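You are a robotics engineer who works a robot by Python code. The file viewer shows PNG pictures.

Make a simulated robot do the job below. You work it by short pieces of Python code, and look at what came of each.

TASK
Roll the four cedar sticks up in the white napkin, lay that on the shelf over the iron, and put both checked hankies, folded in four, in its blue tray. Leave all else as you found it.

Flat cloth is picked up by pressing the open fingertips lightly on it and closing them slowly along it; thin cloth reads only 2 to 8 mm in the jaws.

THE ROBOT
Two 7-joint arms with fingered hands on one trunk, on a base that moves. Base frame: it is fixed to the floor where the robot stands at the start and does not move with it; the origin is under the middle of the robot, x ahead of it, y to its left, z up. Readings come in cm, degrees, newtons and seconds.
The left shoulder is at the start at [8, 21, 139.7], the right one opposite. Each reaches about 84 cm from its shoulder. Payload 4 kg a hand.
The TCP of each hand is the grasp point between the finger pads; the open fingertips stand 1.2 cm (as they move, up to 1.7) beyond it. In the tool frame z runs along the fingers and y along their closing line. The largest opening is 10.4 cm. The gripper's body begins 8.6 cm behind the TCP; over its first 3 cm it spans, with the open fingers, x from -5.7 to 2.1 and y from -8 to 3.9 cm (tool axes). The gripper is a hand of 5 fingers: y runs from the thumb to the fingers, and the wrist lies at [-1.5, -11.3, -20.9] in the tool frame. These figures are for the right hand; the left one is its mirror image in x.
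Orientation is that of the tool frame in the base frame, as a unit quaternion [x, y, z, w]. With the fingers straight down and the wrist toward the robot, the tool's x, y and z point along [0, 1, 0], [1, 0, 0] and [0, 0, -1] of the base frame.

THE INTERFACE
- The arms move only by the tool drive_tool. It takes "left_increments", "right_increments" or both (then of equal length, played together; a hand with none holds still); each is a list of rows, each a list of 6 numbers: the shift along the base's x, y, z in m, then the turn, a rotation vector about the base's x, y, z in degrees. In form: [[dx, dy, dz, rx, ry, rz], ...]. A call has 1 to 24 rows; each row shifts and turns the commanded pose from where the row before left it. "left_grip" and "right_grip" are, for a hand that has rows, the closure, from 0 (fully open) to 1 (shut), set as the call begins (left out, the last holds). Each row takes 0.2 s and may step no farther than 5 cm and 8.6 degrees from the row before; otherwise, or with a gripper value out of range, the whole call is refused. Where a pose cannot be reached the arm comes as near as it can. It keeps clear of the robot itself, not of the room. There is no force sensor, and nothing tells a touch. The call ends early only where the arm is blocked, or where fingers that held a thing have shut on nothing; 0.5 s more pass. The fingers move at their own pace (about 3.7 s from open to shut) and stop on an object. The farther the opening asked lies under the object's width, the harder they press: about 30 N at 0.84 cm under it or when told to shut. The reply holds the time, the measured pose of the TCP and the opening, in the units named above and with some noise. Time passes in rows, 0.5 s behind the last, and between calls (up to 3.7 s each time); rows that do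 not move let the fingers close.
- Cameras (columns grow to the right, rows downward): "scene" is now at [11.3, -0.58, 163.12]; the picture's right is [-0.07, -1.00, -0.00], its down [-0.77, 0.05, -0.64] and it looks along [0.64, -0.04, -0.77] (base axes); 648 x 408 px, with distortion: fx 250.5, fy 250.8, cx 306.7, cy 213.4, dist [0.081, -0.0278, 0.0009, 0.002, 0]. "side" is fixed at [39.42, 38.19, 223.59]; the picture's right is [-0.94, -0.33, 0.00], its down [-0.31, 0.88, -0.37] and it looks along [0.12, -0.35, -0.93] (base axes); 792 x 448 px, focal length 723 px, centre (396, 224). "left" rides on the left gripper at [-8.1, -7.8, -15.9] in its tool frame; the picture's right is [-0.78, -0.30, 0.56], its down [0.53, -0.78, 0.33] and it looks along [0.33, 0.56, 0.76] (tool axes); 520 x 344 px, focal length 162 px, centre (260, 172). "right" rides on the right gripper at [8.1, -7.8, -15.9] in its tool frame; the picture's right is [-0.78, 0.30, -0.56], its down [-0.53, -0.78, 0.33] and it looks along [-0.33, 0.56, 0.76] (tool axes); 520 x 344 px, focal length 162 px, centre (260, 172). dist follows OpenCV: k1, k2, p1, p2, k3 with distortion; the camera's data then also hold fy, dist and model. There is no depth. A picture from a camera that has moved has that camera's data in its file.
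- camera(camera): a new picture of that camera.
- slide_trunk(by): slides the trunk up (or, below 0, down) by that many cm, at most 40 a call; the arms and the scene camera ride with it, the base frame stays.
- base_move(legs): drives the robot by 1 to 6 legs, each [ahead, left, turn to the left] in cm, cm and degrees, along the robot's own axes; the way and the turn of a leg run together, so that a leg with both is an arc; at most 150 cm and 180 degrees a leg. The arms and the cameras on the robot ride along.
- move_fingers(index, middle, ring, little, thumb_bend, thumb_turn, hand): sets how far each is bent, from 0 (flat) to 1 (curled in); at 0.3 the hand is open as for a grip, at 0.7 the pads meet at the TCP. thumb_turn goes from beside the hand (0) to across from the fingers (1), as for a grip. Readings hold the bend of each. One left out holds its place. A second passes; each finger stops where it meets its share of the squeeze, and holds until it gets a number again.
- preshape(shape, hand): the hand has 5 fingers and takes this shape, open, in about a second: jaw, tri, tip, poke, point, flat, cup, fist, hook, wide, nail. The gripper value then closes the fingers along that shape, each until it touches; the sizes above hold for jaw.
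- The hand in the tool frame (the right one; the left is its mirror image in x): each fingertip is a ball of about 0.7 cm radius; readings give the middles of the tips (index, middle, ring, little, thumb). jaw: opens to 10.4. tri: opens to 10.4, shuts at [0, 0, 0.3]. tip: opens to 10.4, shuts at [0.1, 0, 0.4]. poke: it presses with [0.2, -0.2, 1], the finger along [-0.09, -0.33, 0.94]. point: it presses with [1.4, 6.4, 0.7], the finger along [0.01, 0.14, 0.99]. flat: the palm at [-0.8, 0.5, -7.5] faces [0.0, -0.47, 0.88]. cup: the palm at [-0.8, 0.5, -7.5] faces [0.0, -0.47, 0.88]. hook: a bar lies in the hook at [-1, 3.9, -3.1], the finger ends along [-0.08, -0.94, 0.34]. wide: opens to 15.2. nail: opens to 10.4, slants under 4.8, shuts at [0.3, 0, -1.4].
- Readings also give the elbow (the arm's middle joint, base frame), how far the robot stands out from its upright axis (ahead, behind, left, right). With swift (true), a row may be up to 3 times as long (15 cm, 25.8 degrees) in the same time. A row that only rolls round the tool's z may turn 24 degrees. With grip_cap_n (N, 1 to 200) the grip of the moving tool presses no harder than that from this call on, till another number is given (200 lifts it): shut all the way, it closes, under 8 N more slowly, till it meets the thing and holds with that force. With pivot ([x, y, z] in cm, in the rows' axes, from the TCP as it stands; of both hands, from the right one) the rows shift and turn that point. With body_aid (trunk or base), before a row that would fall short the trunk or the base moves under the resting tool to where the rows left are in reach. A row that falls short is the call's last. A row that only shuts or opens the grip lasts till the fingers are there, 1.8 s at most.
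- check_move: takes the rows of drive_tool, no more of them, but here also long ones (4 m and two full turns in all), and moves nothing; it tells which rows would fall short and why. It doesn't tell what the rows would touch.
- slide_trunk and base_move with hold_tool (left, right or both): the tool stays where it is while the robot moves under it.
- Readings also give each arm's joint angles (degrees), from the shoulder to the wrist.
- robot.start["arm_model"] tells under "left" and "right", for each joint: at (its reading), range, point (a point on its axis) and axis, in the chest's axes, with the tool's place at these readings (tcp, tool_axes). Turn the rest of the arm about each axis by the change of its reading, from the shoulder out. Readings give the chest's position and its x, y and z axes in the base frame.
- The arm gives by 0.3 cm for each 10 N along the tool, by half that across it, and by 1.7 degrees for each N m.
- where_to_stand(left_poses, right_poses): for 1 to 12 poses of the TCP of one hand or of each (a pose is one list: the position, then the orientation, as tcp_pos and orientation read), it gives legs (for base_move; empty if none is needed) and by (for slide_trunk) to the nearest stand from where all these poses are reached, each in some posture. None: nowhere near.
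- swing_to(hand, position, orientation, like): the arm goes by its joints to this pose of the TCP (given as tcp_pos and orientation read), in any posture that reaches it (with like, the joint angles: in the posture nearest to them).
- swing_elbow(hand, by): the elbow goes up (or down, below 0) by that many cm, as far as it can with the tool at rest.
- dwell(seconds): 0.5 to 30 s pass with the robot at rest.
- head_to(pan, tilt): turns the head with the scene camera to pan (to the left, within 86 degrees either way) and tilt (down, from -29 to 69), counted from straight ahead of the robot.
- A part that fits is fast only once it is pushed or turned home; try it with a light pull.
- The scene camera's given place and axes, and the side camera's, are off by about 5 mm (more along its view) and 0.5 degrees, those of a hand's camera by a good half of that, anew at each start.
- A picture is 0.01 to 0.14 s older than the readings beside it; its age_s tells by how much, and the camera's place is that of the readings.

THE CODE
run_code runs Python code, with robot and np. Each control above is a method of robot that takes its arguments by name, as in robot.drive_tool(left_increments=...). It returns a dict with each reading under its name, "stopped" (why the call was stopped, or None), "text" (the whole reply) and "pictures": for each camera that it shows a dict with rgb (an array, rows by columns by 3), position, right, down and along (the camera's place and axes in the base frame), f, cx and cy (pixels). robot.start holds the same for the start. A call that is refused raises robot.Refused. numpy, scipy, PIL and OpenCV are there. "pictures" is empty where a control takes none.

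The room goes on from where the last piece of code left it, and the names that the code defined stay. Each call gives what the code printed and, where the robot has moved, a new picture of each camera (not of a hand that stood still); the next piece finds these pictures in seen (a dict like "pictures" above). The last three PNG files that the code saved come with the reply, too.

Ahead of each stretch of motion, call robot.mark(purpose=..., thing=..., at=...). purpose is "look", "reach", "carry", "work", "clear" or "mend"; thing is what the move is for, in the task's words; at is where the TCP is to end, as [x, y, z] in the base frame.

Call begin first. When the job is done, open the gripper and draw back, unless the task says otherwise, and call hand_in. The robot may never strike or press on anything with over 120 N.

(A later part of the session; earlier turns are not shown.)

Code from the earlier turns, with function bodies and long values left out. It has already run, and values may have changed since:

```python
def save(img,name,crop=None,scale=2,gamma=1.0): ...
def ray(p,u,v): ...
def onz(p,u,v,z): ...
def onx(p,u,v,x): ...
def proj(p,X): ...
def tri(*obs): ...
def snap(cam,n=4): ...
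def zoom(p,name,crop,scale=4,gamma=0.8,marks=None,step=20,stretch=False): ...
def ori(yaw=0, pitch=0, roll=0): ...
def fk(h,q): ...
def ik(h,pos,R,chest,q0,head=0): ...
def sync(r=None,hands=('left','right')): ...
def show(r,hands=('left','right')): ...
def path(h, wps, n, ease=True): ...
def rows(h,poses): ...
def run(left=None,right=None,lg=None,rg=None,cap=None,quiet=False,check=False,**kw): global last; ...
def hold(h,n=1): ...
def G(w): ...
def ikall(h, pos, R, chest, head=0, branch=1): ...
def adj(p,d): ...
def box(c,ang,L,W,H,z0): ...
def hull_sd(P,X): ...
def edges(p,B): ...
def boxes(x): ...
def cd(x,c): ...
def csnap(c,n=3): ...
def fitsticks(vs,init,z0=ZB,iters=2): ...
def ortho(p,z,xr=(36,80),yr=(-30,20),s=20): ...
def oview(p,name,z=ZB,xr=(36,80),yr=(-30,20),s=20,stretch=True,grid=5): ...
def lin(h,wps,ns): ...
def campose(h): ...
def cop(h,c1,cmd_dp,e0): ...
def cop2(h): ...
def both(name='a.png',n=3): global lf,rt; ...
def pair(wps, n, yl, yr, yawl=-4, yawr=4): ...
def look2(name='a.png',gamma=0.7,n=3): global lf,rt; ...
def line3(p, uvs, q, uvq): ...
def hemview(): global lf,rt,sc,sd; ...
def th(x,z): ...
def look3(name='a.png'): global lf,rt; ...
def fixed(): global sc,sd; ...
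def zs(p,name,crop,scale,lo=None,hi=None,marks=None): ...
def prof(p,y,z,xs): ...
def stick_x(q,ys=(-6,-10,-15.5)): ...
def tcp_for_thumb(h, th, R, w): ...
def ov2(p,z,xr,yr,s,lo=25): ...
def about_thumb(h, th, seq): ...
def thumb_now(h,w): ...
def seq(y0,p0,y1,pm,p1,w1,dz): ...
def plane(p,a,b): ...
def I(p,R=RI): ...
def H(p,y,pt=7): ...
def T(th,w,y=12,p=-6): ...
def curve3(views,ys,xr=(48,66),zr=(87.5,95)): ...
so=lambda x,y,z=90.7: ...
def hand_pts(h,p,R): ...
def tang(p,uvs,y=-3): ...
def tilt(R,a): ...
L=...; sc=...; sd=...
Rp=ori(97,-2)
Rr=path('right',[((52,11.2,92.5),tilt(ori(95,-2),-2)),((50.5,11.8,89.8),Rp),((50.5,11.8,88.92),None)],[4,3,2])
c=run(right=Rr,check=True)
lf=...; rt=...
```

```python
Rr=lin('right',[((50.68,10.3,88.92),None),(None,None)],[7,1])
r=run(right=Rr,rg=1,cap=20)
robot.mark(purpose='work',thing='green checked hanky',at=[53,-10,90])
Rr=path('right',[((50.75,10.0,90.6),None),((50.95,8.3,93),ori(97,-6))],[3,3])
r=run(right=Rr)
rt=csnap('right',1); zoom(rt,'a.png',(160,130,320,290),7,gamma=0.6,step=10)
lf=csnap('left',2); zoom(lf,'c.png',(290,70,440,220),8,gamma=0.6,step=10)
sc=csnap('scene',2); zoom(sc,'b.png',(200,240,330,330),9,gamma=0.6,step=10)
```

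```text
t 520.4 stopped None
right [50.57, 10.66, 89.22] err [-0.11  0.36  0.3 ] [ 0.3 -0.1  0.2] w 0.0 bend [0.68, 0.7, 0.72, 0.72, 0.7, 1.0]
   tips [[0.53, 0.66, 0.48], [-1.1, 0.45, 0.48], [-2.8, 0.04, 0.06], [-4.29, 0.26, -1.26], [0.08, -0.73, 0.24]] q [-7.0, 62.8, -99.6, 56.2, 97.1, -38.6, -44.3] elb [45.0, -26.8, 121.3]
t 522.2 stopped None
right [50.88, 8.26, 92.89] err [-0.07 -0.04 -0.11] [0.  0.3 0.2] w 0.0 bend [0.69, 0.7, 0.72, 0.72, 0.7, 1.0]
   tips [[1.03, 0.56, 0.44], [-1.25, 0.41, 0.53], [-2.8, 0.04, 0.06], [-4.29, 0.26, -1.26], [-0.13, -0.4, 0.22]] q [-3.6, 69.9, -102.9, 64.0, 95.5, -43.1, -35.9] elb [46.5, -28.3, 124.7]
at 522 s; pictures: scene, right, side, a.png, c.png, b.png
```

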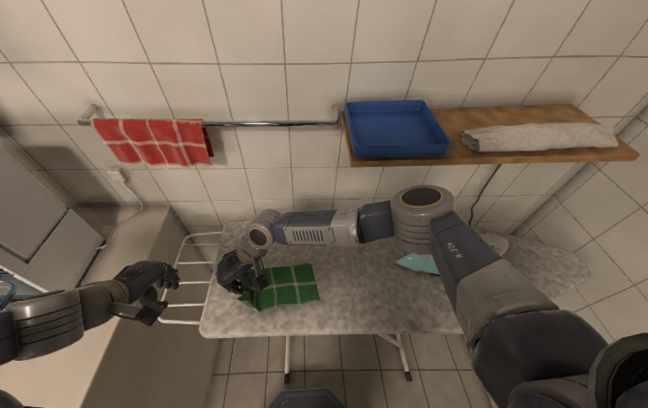

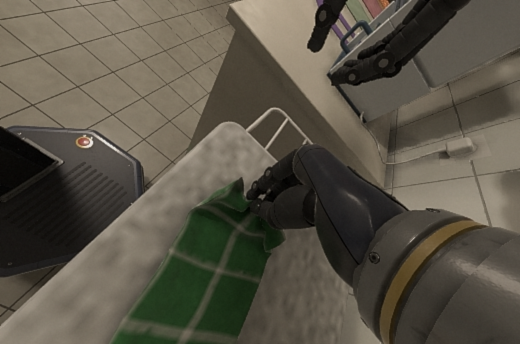

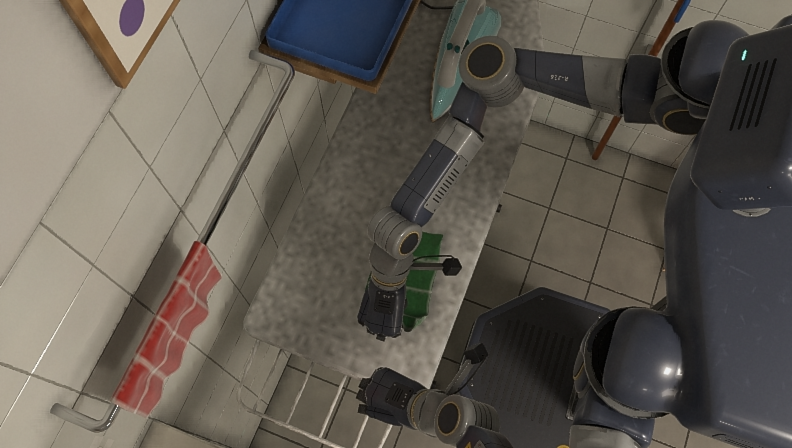

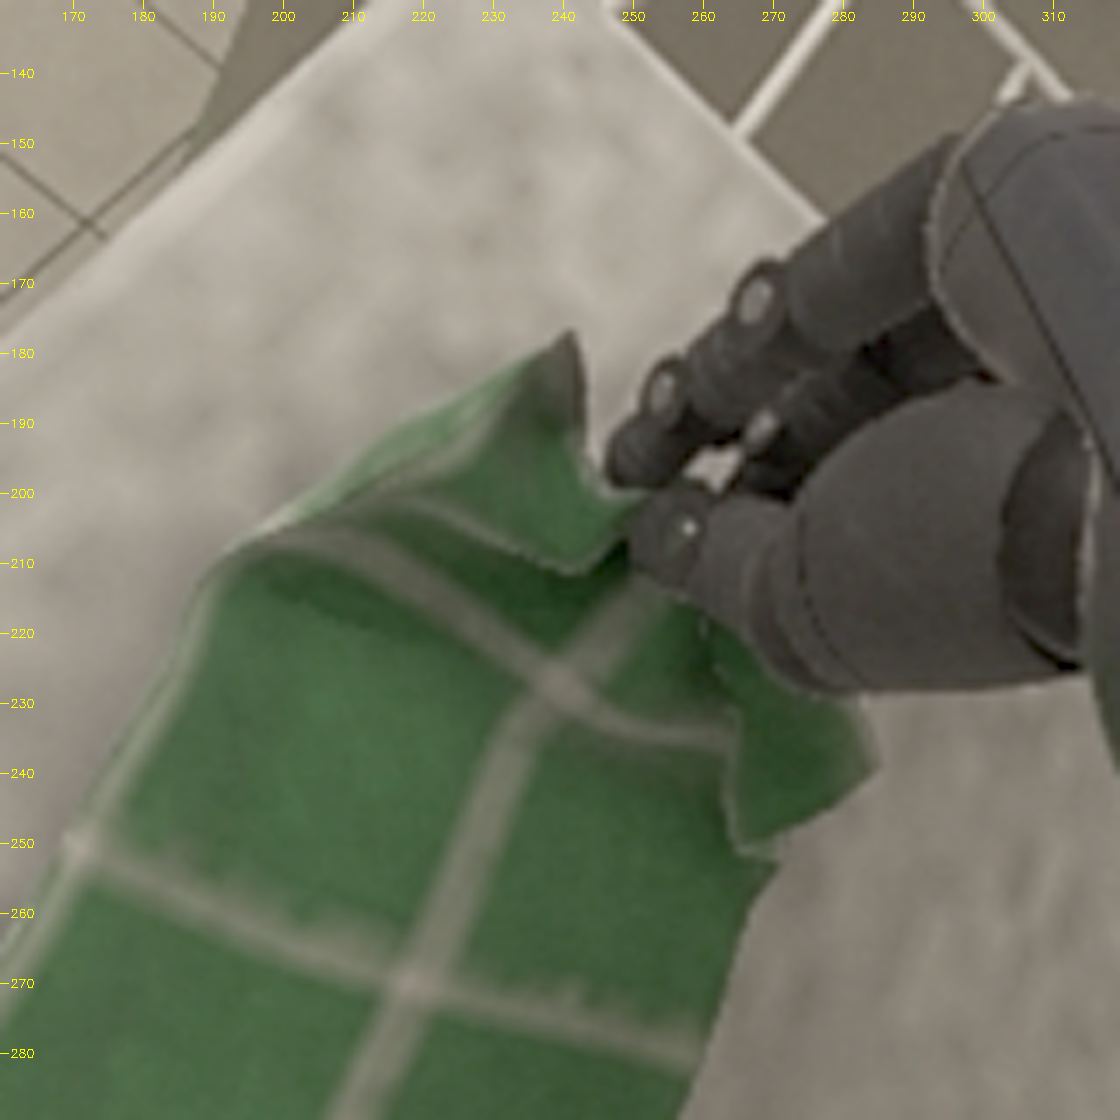

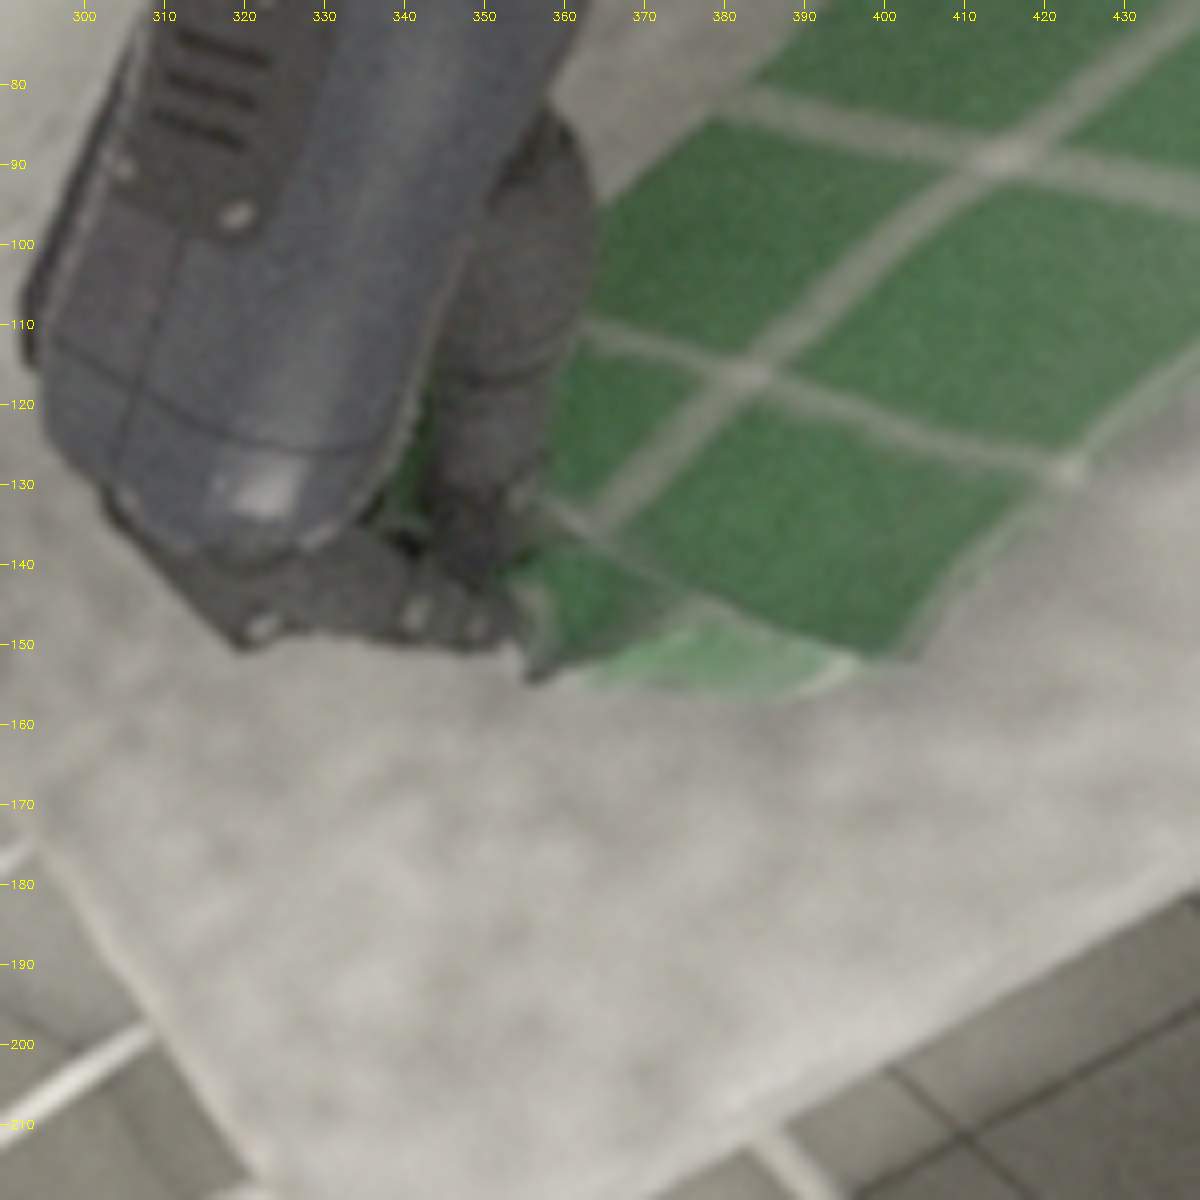

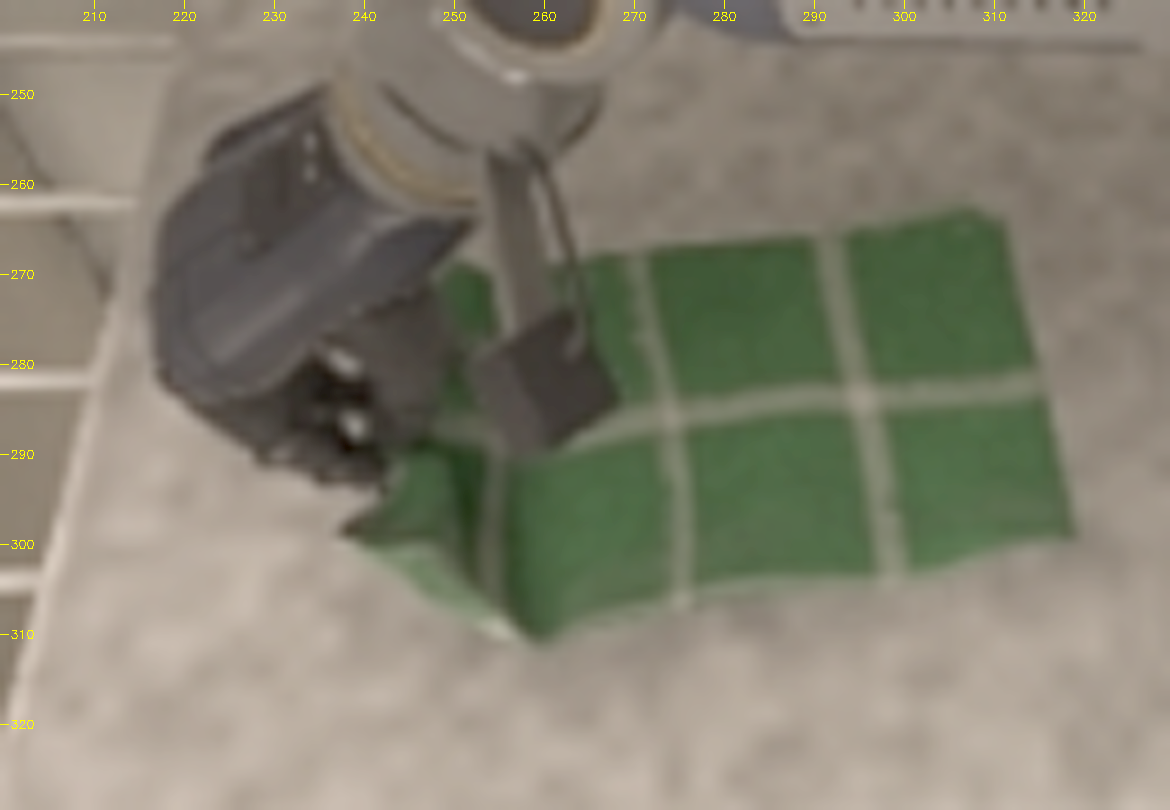

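```python
Rr=path('right',[((51.3,4.6,96.6),ori(97,-2)),((51.8,0,98.3),ori(97,5)),((52.3,-4.5,96.8),ori(97,13)),((52.6,-8.0,93.6),ori(97,19))],[4,4,4,4])
c=run(right=Rr,check=True)
if 'every row' in c['text']:
    r=run(right=Rr)
    rt=csnap('right',1); zoom(rt,'a.png',(160,130,340,300),7,gamma=0.6,step=10)
    lf=csnap('left',2); zoom(lf,'c.png',(340,20,520,170),7,gamma=0.6,step=10)
    sd=csnap('side',2); oview(sd,'b.png',88.3,(40,68),(-20,10),32,True)
```

```text
right rows 16 max step 1.38 2.0
every row is in reach
right fingertips at the last pose, as now bent (base frame): [[51.5, -7.5, 93.2], [53.7, -7.2, 93.1], [55.3, -7.6, 93.4], [56.8, -7.6, 94.7], [52.6, -8.2, 93.1]]
t 525.9 stopped None
right [52.5, -8.01, 93.47] err [-0.1  -0.01 -0.13] [ 0.2 -0.1  0.2] w 0.0 bend [0.69, 0.7, 0.72, 0.72, 0.7, 1.0]
   tips [[1.03, 0.56, 0.44], [-1.25, 0.41, 0.53], [-2.8, 0.04, 0.06], [-4.29, 0.26, -1.26], [-0.13, -0.4, 0.22]] q [41.6, 52.2, -97.5, 74.4, 113.2, -54.1, -84.9] elb [34.6, -45.4, 116.4]
at 526 s; pictures: scene, right, side, a.png, c.png, b.png
```

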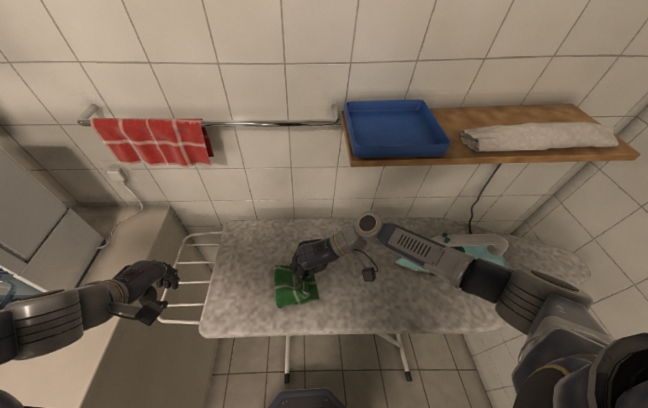

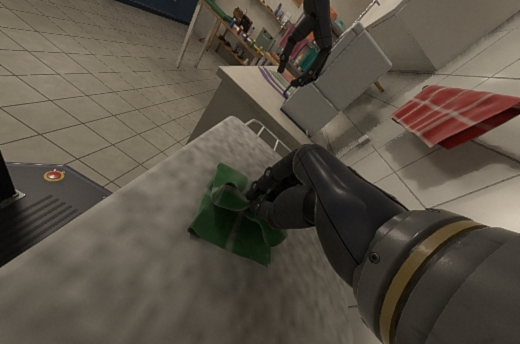

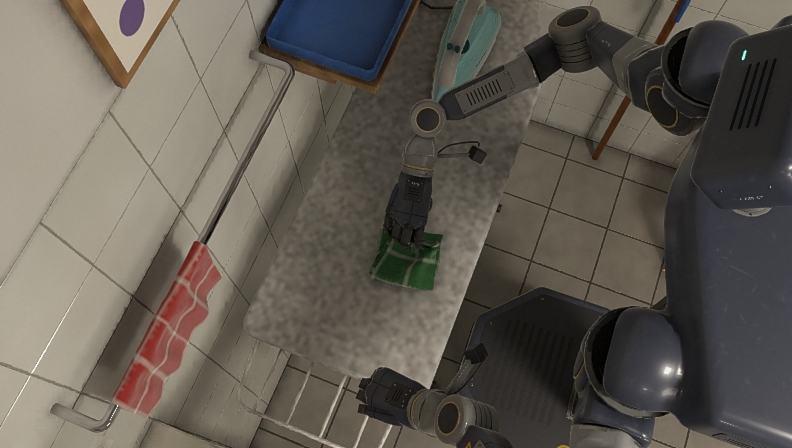

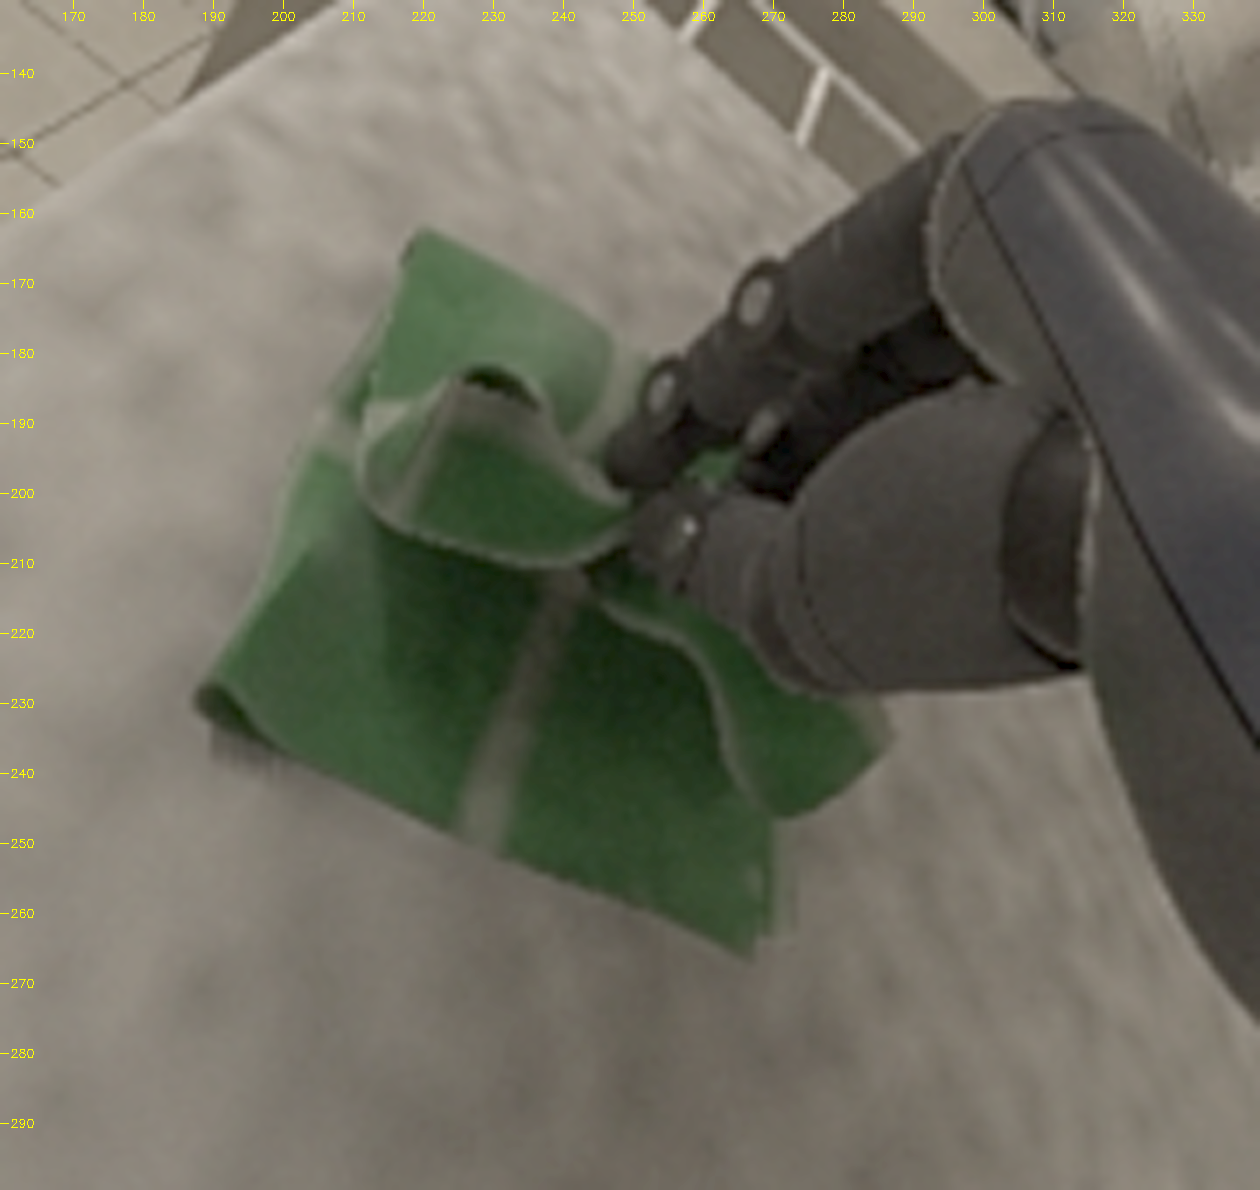

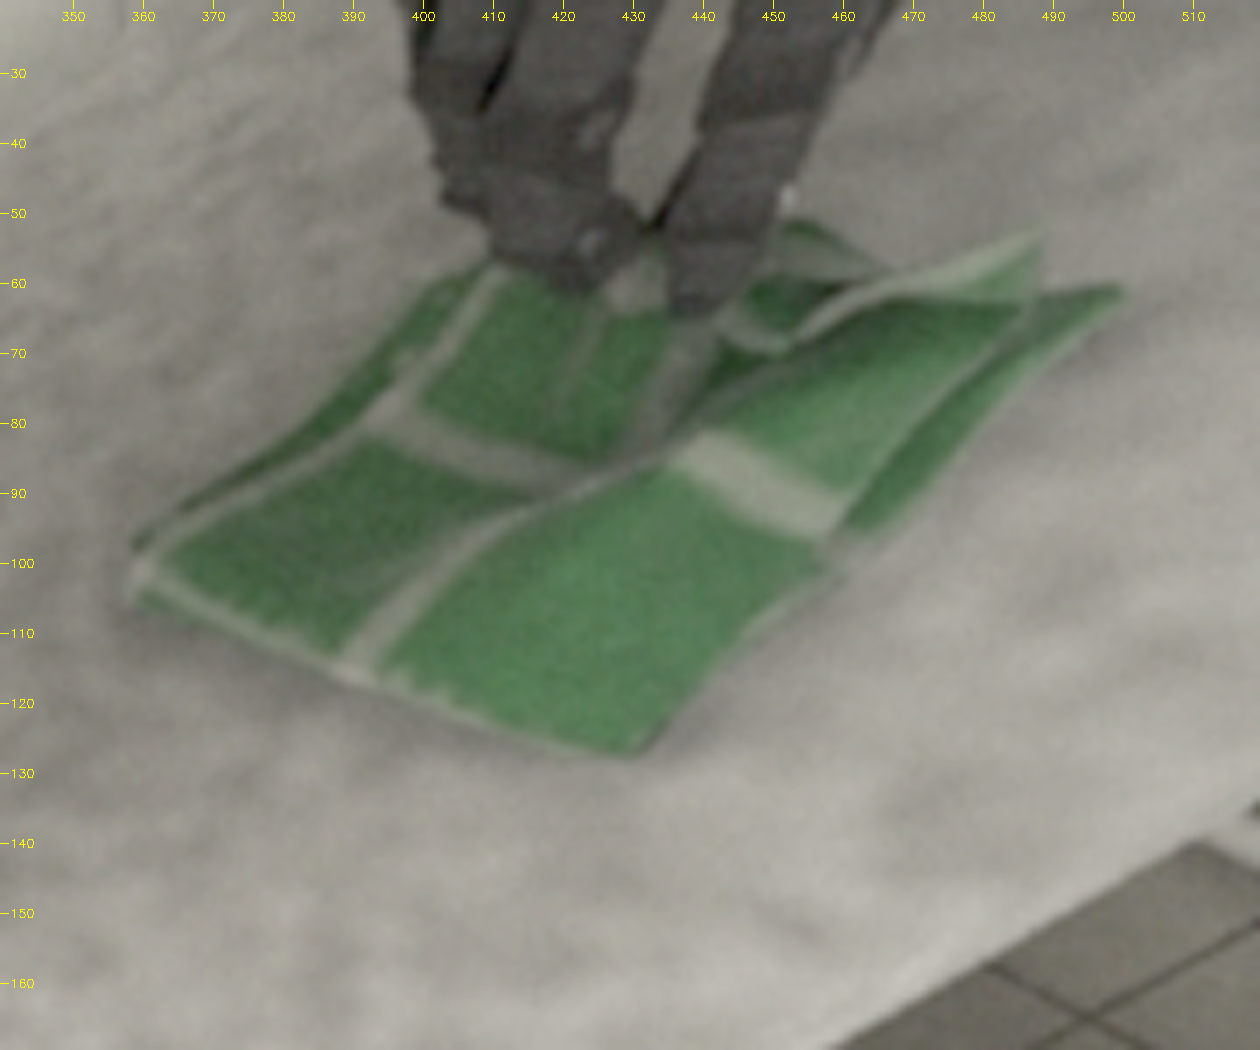

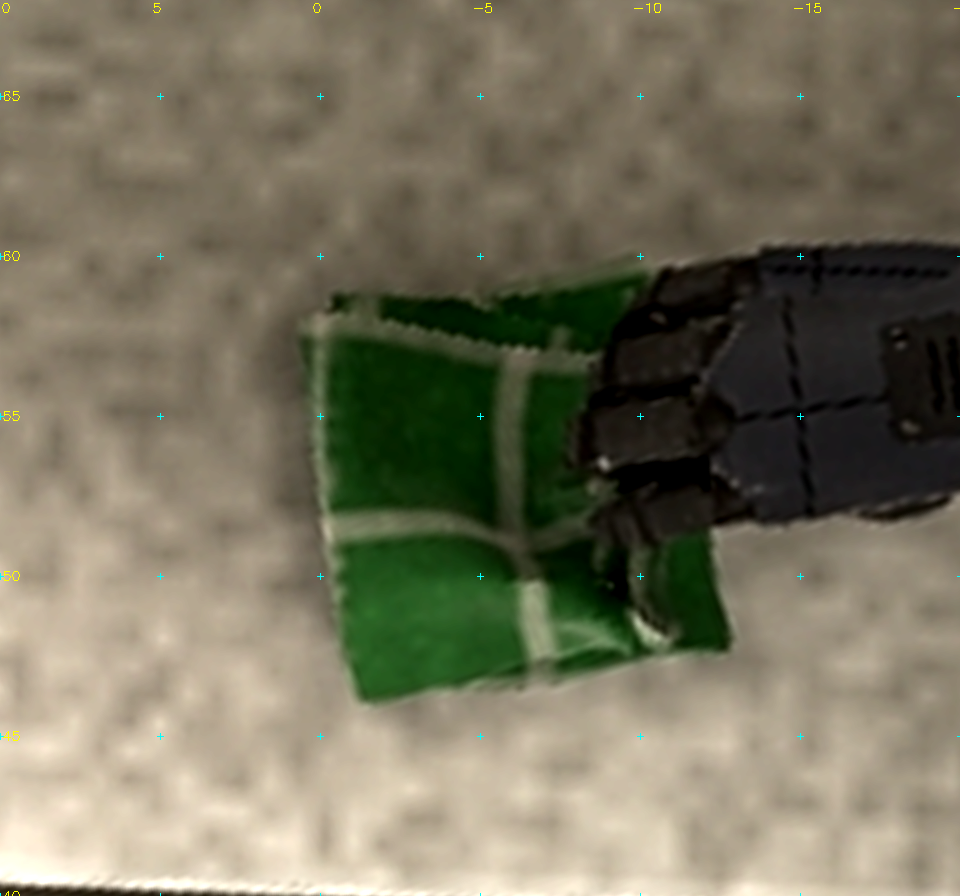

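```python
Rr=path('right',[((52.9,-9.8,91.5),ori(97,18)),((53.1,-10.8,90.1),ori(97,13))],[3,3])
r=run(right=Rr,quiet=True)
robot.mark(purpose='clear',thing='green checked hanky',at=[53.4,-14,93])
Rr=lin('right',[((53.2,-11.4,90.05),ori(97,8)),((53.3,-12.6,90.0),ori(97,3)),((53.5,-14.2,90.1),ori(97,0))],[3,3,3])
r=run(right=Rr,rg=G(2.4),quiet=True)
robot.mark(purpose='reach',thing='fold of the green checked hanky',at=[52.2,-1.5,89.2])
Rr=path('right',[((53.4,-13.8,92.5),None),((53,-9,95),None),((52.4,-3,95),ori(97,-1))],[3,3,4])
r=run(right=Rr,rg=G(4.6))
rt=csnap('right',2); zoom(rt,'a.png',(130,150,330,344),6,gamma=0.6,step=10)
lf=csnap('left',2); zoom(lf,'c.png',(340,20,520,170),7,gamma=0.6,step=10)
sc=csnap('scene',2); zoom(sc,'b.png',(240,240,350,330),10,gamma=0.6,step=10)
```

```text
t 532.7 stopped None
right [52.31, -2.91, 94.82] err [-0.09  0.09 -0.18] [ 0.4 -0.   0.2] w 4.51 bend [0.52, 0.52, 0.52, 0.53, 0.53, 1.0]
   tips [[0.58, 2.96, 0.42], [-1.08, 2.98, 0.35], [-2.8, 2.99, -0.01], [-4.2, 3.25, -1.19], [0.02, -3.13, 0.32]] q [22.2, 67.5, -103.0, 79.3, 97.2, -46.2, -49.3] elb [43.1, -40.5, 123.5]
at 533 s; pictures: scene, right, side, a.png, c.png, b.png
```

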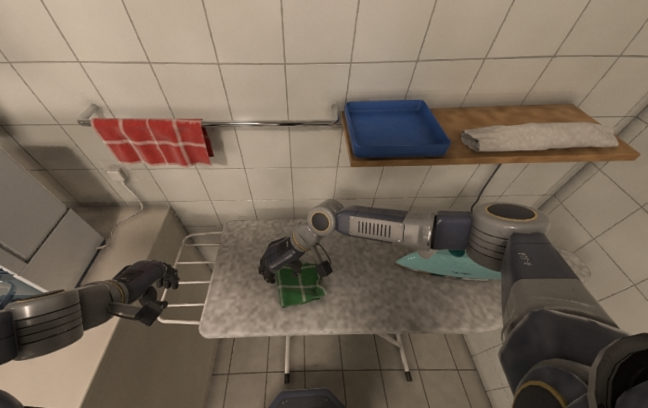

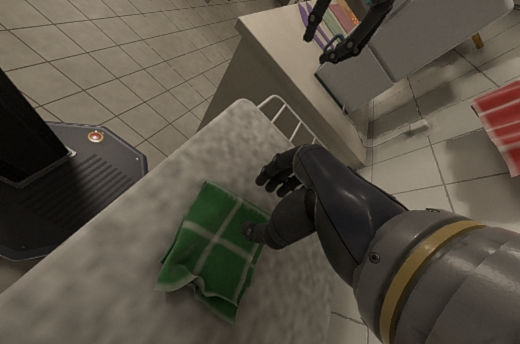

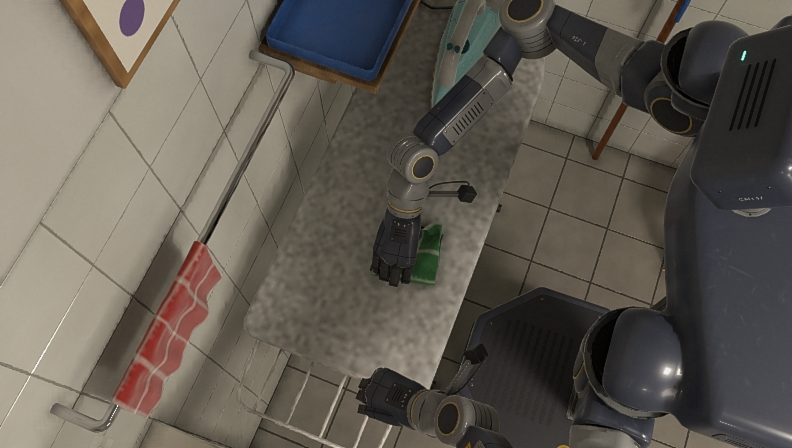

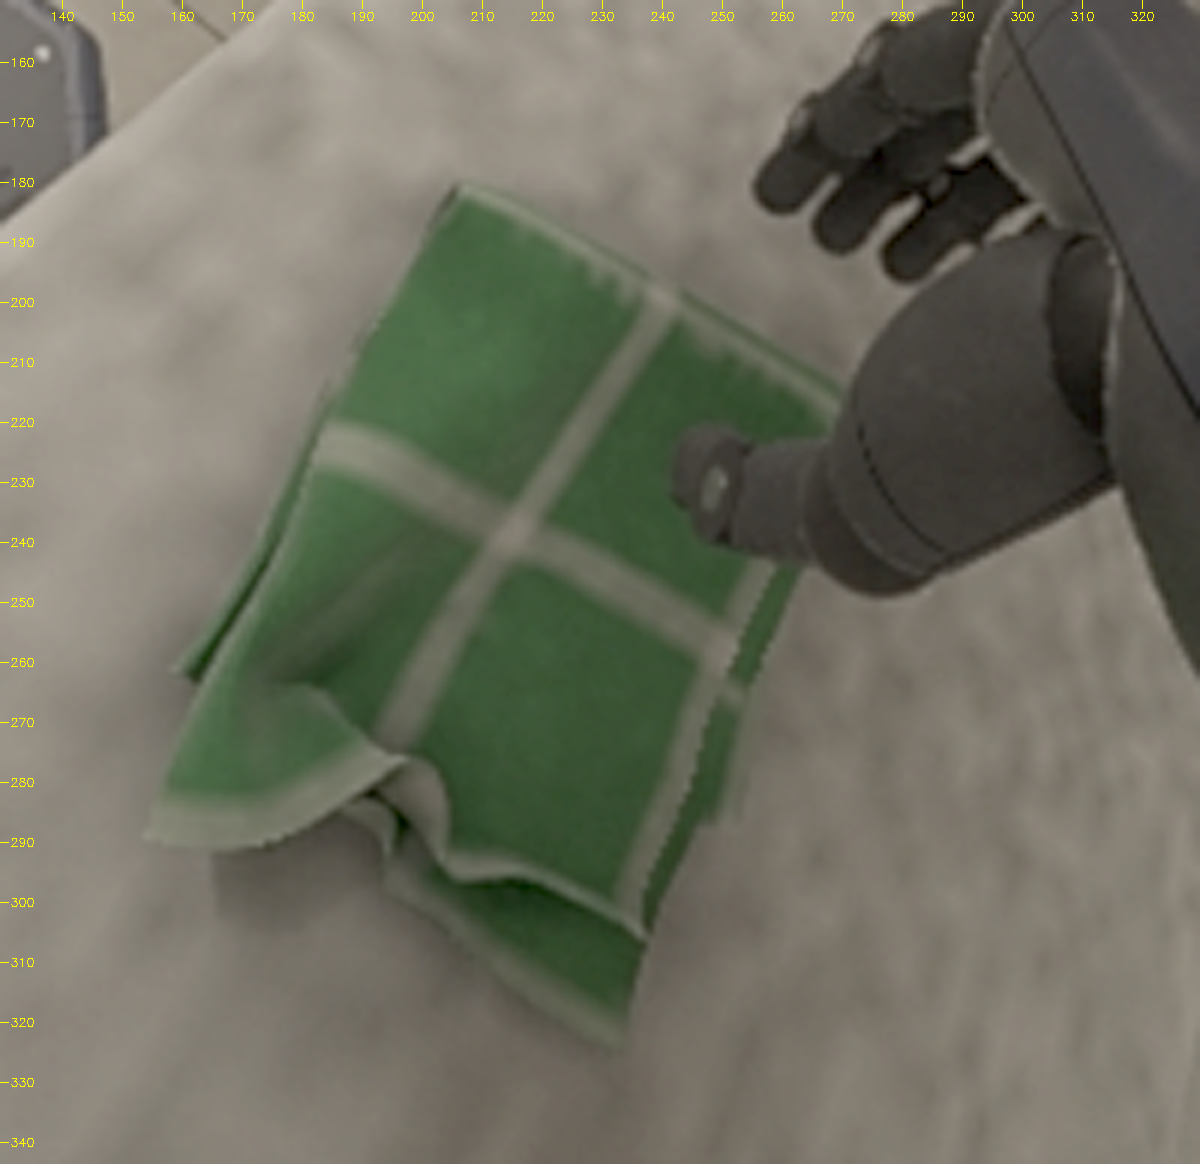

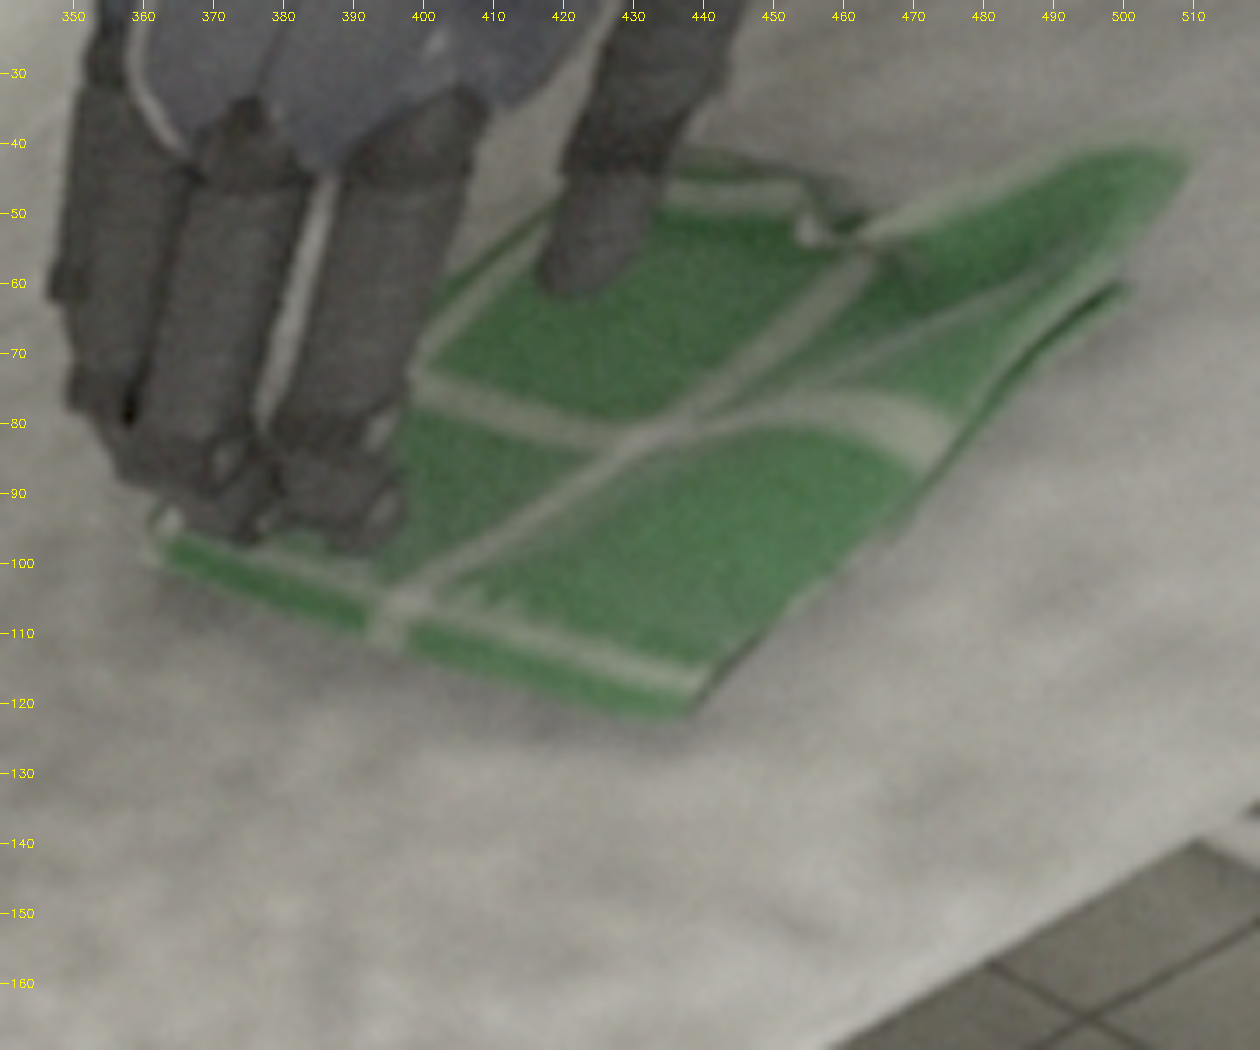

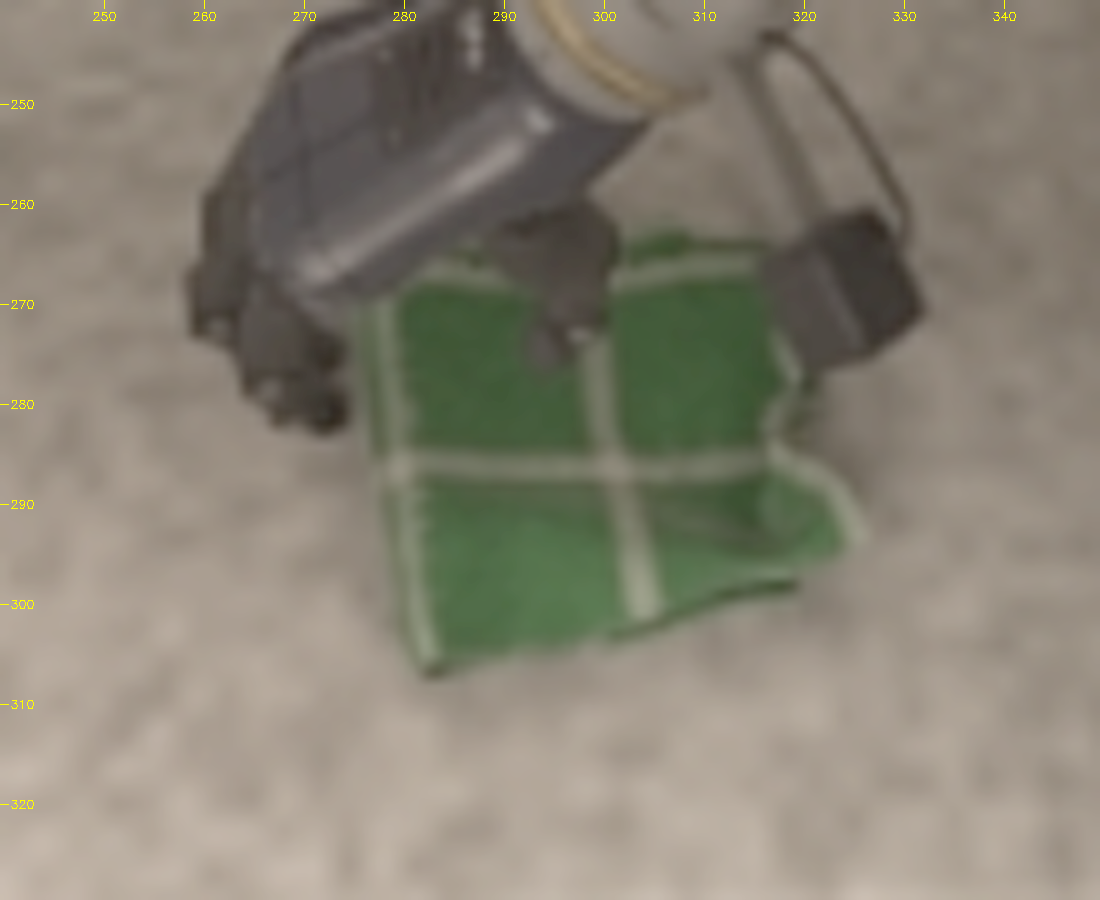

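```python
print('fold near corner',tri((rt,206,181),(lf,439,118),(sc,282.5,306)))
print('fold mid',tri((rt,240,199),(lf,397,106),(sc,279.5,286.5)))
print('cross',tri((rt,215,238),(lf,431,82),(sc,301,286.5)))
print('crimp',tri((rt,196,276),(sc,317,285)))
print('top corner',tri((rt,154,289),(sc,326,294),(lf,512,39)))
print('low corner',tri((rt,159,261),(sc,319,298),(lf,500,60)))
for uv in [(439,122),(395,112),(362,101)]: print('nose',onz(lf,*uv,88.5).round(1))
for uv in [(238,306),(233,325),(248,287),(270,220)]: print(uv,onz(rt,*uv,88.6).round(1))
```

```text
fold near corner (array([46.22, -2.53, 89.37]), [0.16, 0.11, 0.05])
fold mid (array([51.77, -1.62, 89.39]), [0.14, 0.03, 0.11])
cross (array([51.88, -7.72, 88.29]), [0.1, 0.02, 0.12])
crimp (array([ 52.86, -12.39,  86.38]), [0.18, 0.18])
top corner (array([ 48.65, -14.58,  90.02]), [0.19, 0.18, 0.07])
low corner (array([ 47.76, -12.57,  89.11]), [0.02, 0.06, 0.05])
nose [45.9 -2.6 88.5]
nose [51.6 -1.1 88.5]
nose [57.8 -0.2 88.5]
(238, 306) [ 58.9 -12.8  88.6]
(233, 325) [ 59.3 -14.5  88.6]
(248, 287) [ 59.3 -10.5  88.6]
(270, 220) [58.5 -0.9 88.6]
at 533 s; pictures: none, as the robot has not moved
```

```python
robot.mark(purpose='reach',thing='fold of the green checked hanky',at=[52.2,-2.4,89.0])
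Rp=ori(100,-3)
Rr=path('right',[((52.2,-2.3,90.2),Rp),((52.2,-2.35,89.03),None)],[4,2])
r=run(right=Rr,rg=G(3.3))
Rr=lin('right',[((52.45,-3.85,89.03),None),(None,None)],[6,1])
r=run(right=Rr,rg=1,cap=10)
robot.mark(purpose='carry',thing='green checked hanky',at=[68,-30,126.5])
Rr=path('right',[((52.5,-4.1,90.8),None),((52.9,-6.2,95),ori(98,-4))],[3,3])
r=run(right=Rr)
rt=csnap('right',1); zoom(rt,'a.png',(150,140,330,320),6,gamma=0.6,step=10)
lf=csnap('left',2); zoom(lf,'c.png',(340,20,520,170),7,gamma=0.6,step=10)
sc=csnap('scene',2); zoom(sc,'b.png',(240,240,350,330),10,gamma=0.6,step=10)
```

```text
t 534.3 stopped None
right [52.05, -2.12, 89.19] err [-0.15  0.23  0.16] [ 0.5 -0.  -0.1] w 3.4 bend [0.58, 0.58, 0.57, 0.57, 0.57, 1.0]
   tips [[0.61, 2.32, 0.38], [-1.06, 2.29, 0.41], [-2.81, 2.51, -0.1], [-4.17, 2.72, -1.18], [0.07, -2.44, 0.26]] q [17.0, 61.5, -103.9, 69.7, 96.8, -44.8, -56.8] elb [42.9, -37.8, 120.8]
t 536.2 stopped None
right [52.35, -3.57, 89.24] err [-0.1   0.28  0.21] [ 0.4 -0.1 -0.1] w 0.0 bend [0.68, 0.69, 0.72, 0.72, 0.68, 1.0]
   tips [[0.65, 0.64, 0.53], [-1.07, 0.8, 0.5], [-2.78, -0.07, 0.05], [-4.18, 0.29, -1.2], [0.12, -1.25, 0.4]] q [19.5, 62.0, -104.8, 70.8, 97.6, -45.2, -58.3] elb [42.6, -38.9, 121.0]
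t 538.1 stopped None
right [52.77, -6.12, 94.87] err [-0.13  0.08 -0.13] [0.2 0.2 0. ] w 0.0 bend [0.7, 0.7, 0.72, 0.72, 0.69, 1.0]
   tips [[0.54, 0.44, 0.51], [-1.07, 0.61, 0.39], [-2.78, -0.07, 0.05], [-4.18, 0.29, -1.2], [0.01, -0.92, 0.35]] q [25.3, 69.3, -104.2, 80.4, 97.3, -49.1, -50.7] elb [42.8, -41.9, 124.5]
at 538 s; pictures: scene, right, side, a.png, c.png, b.png
```

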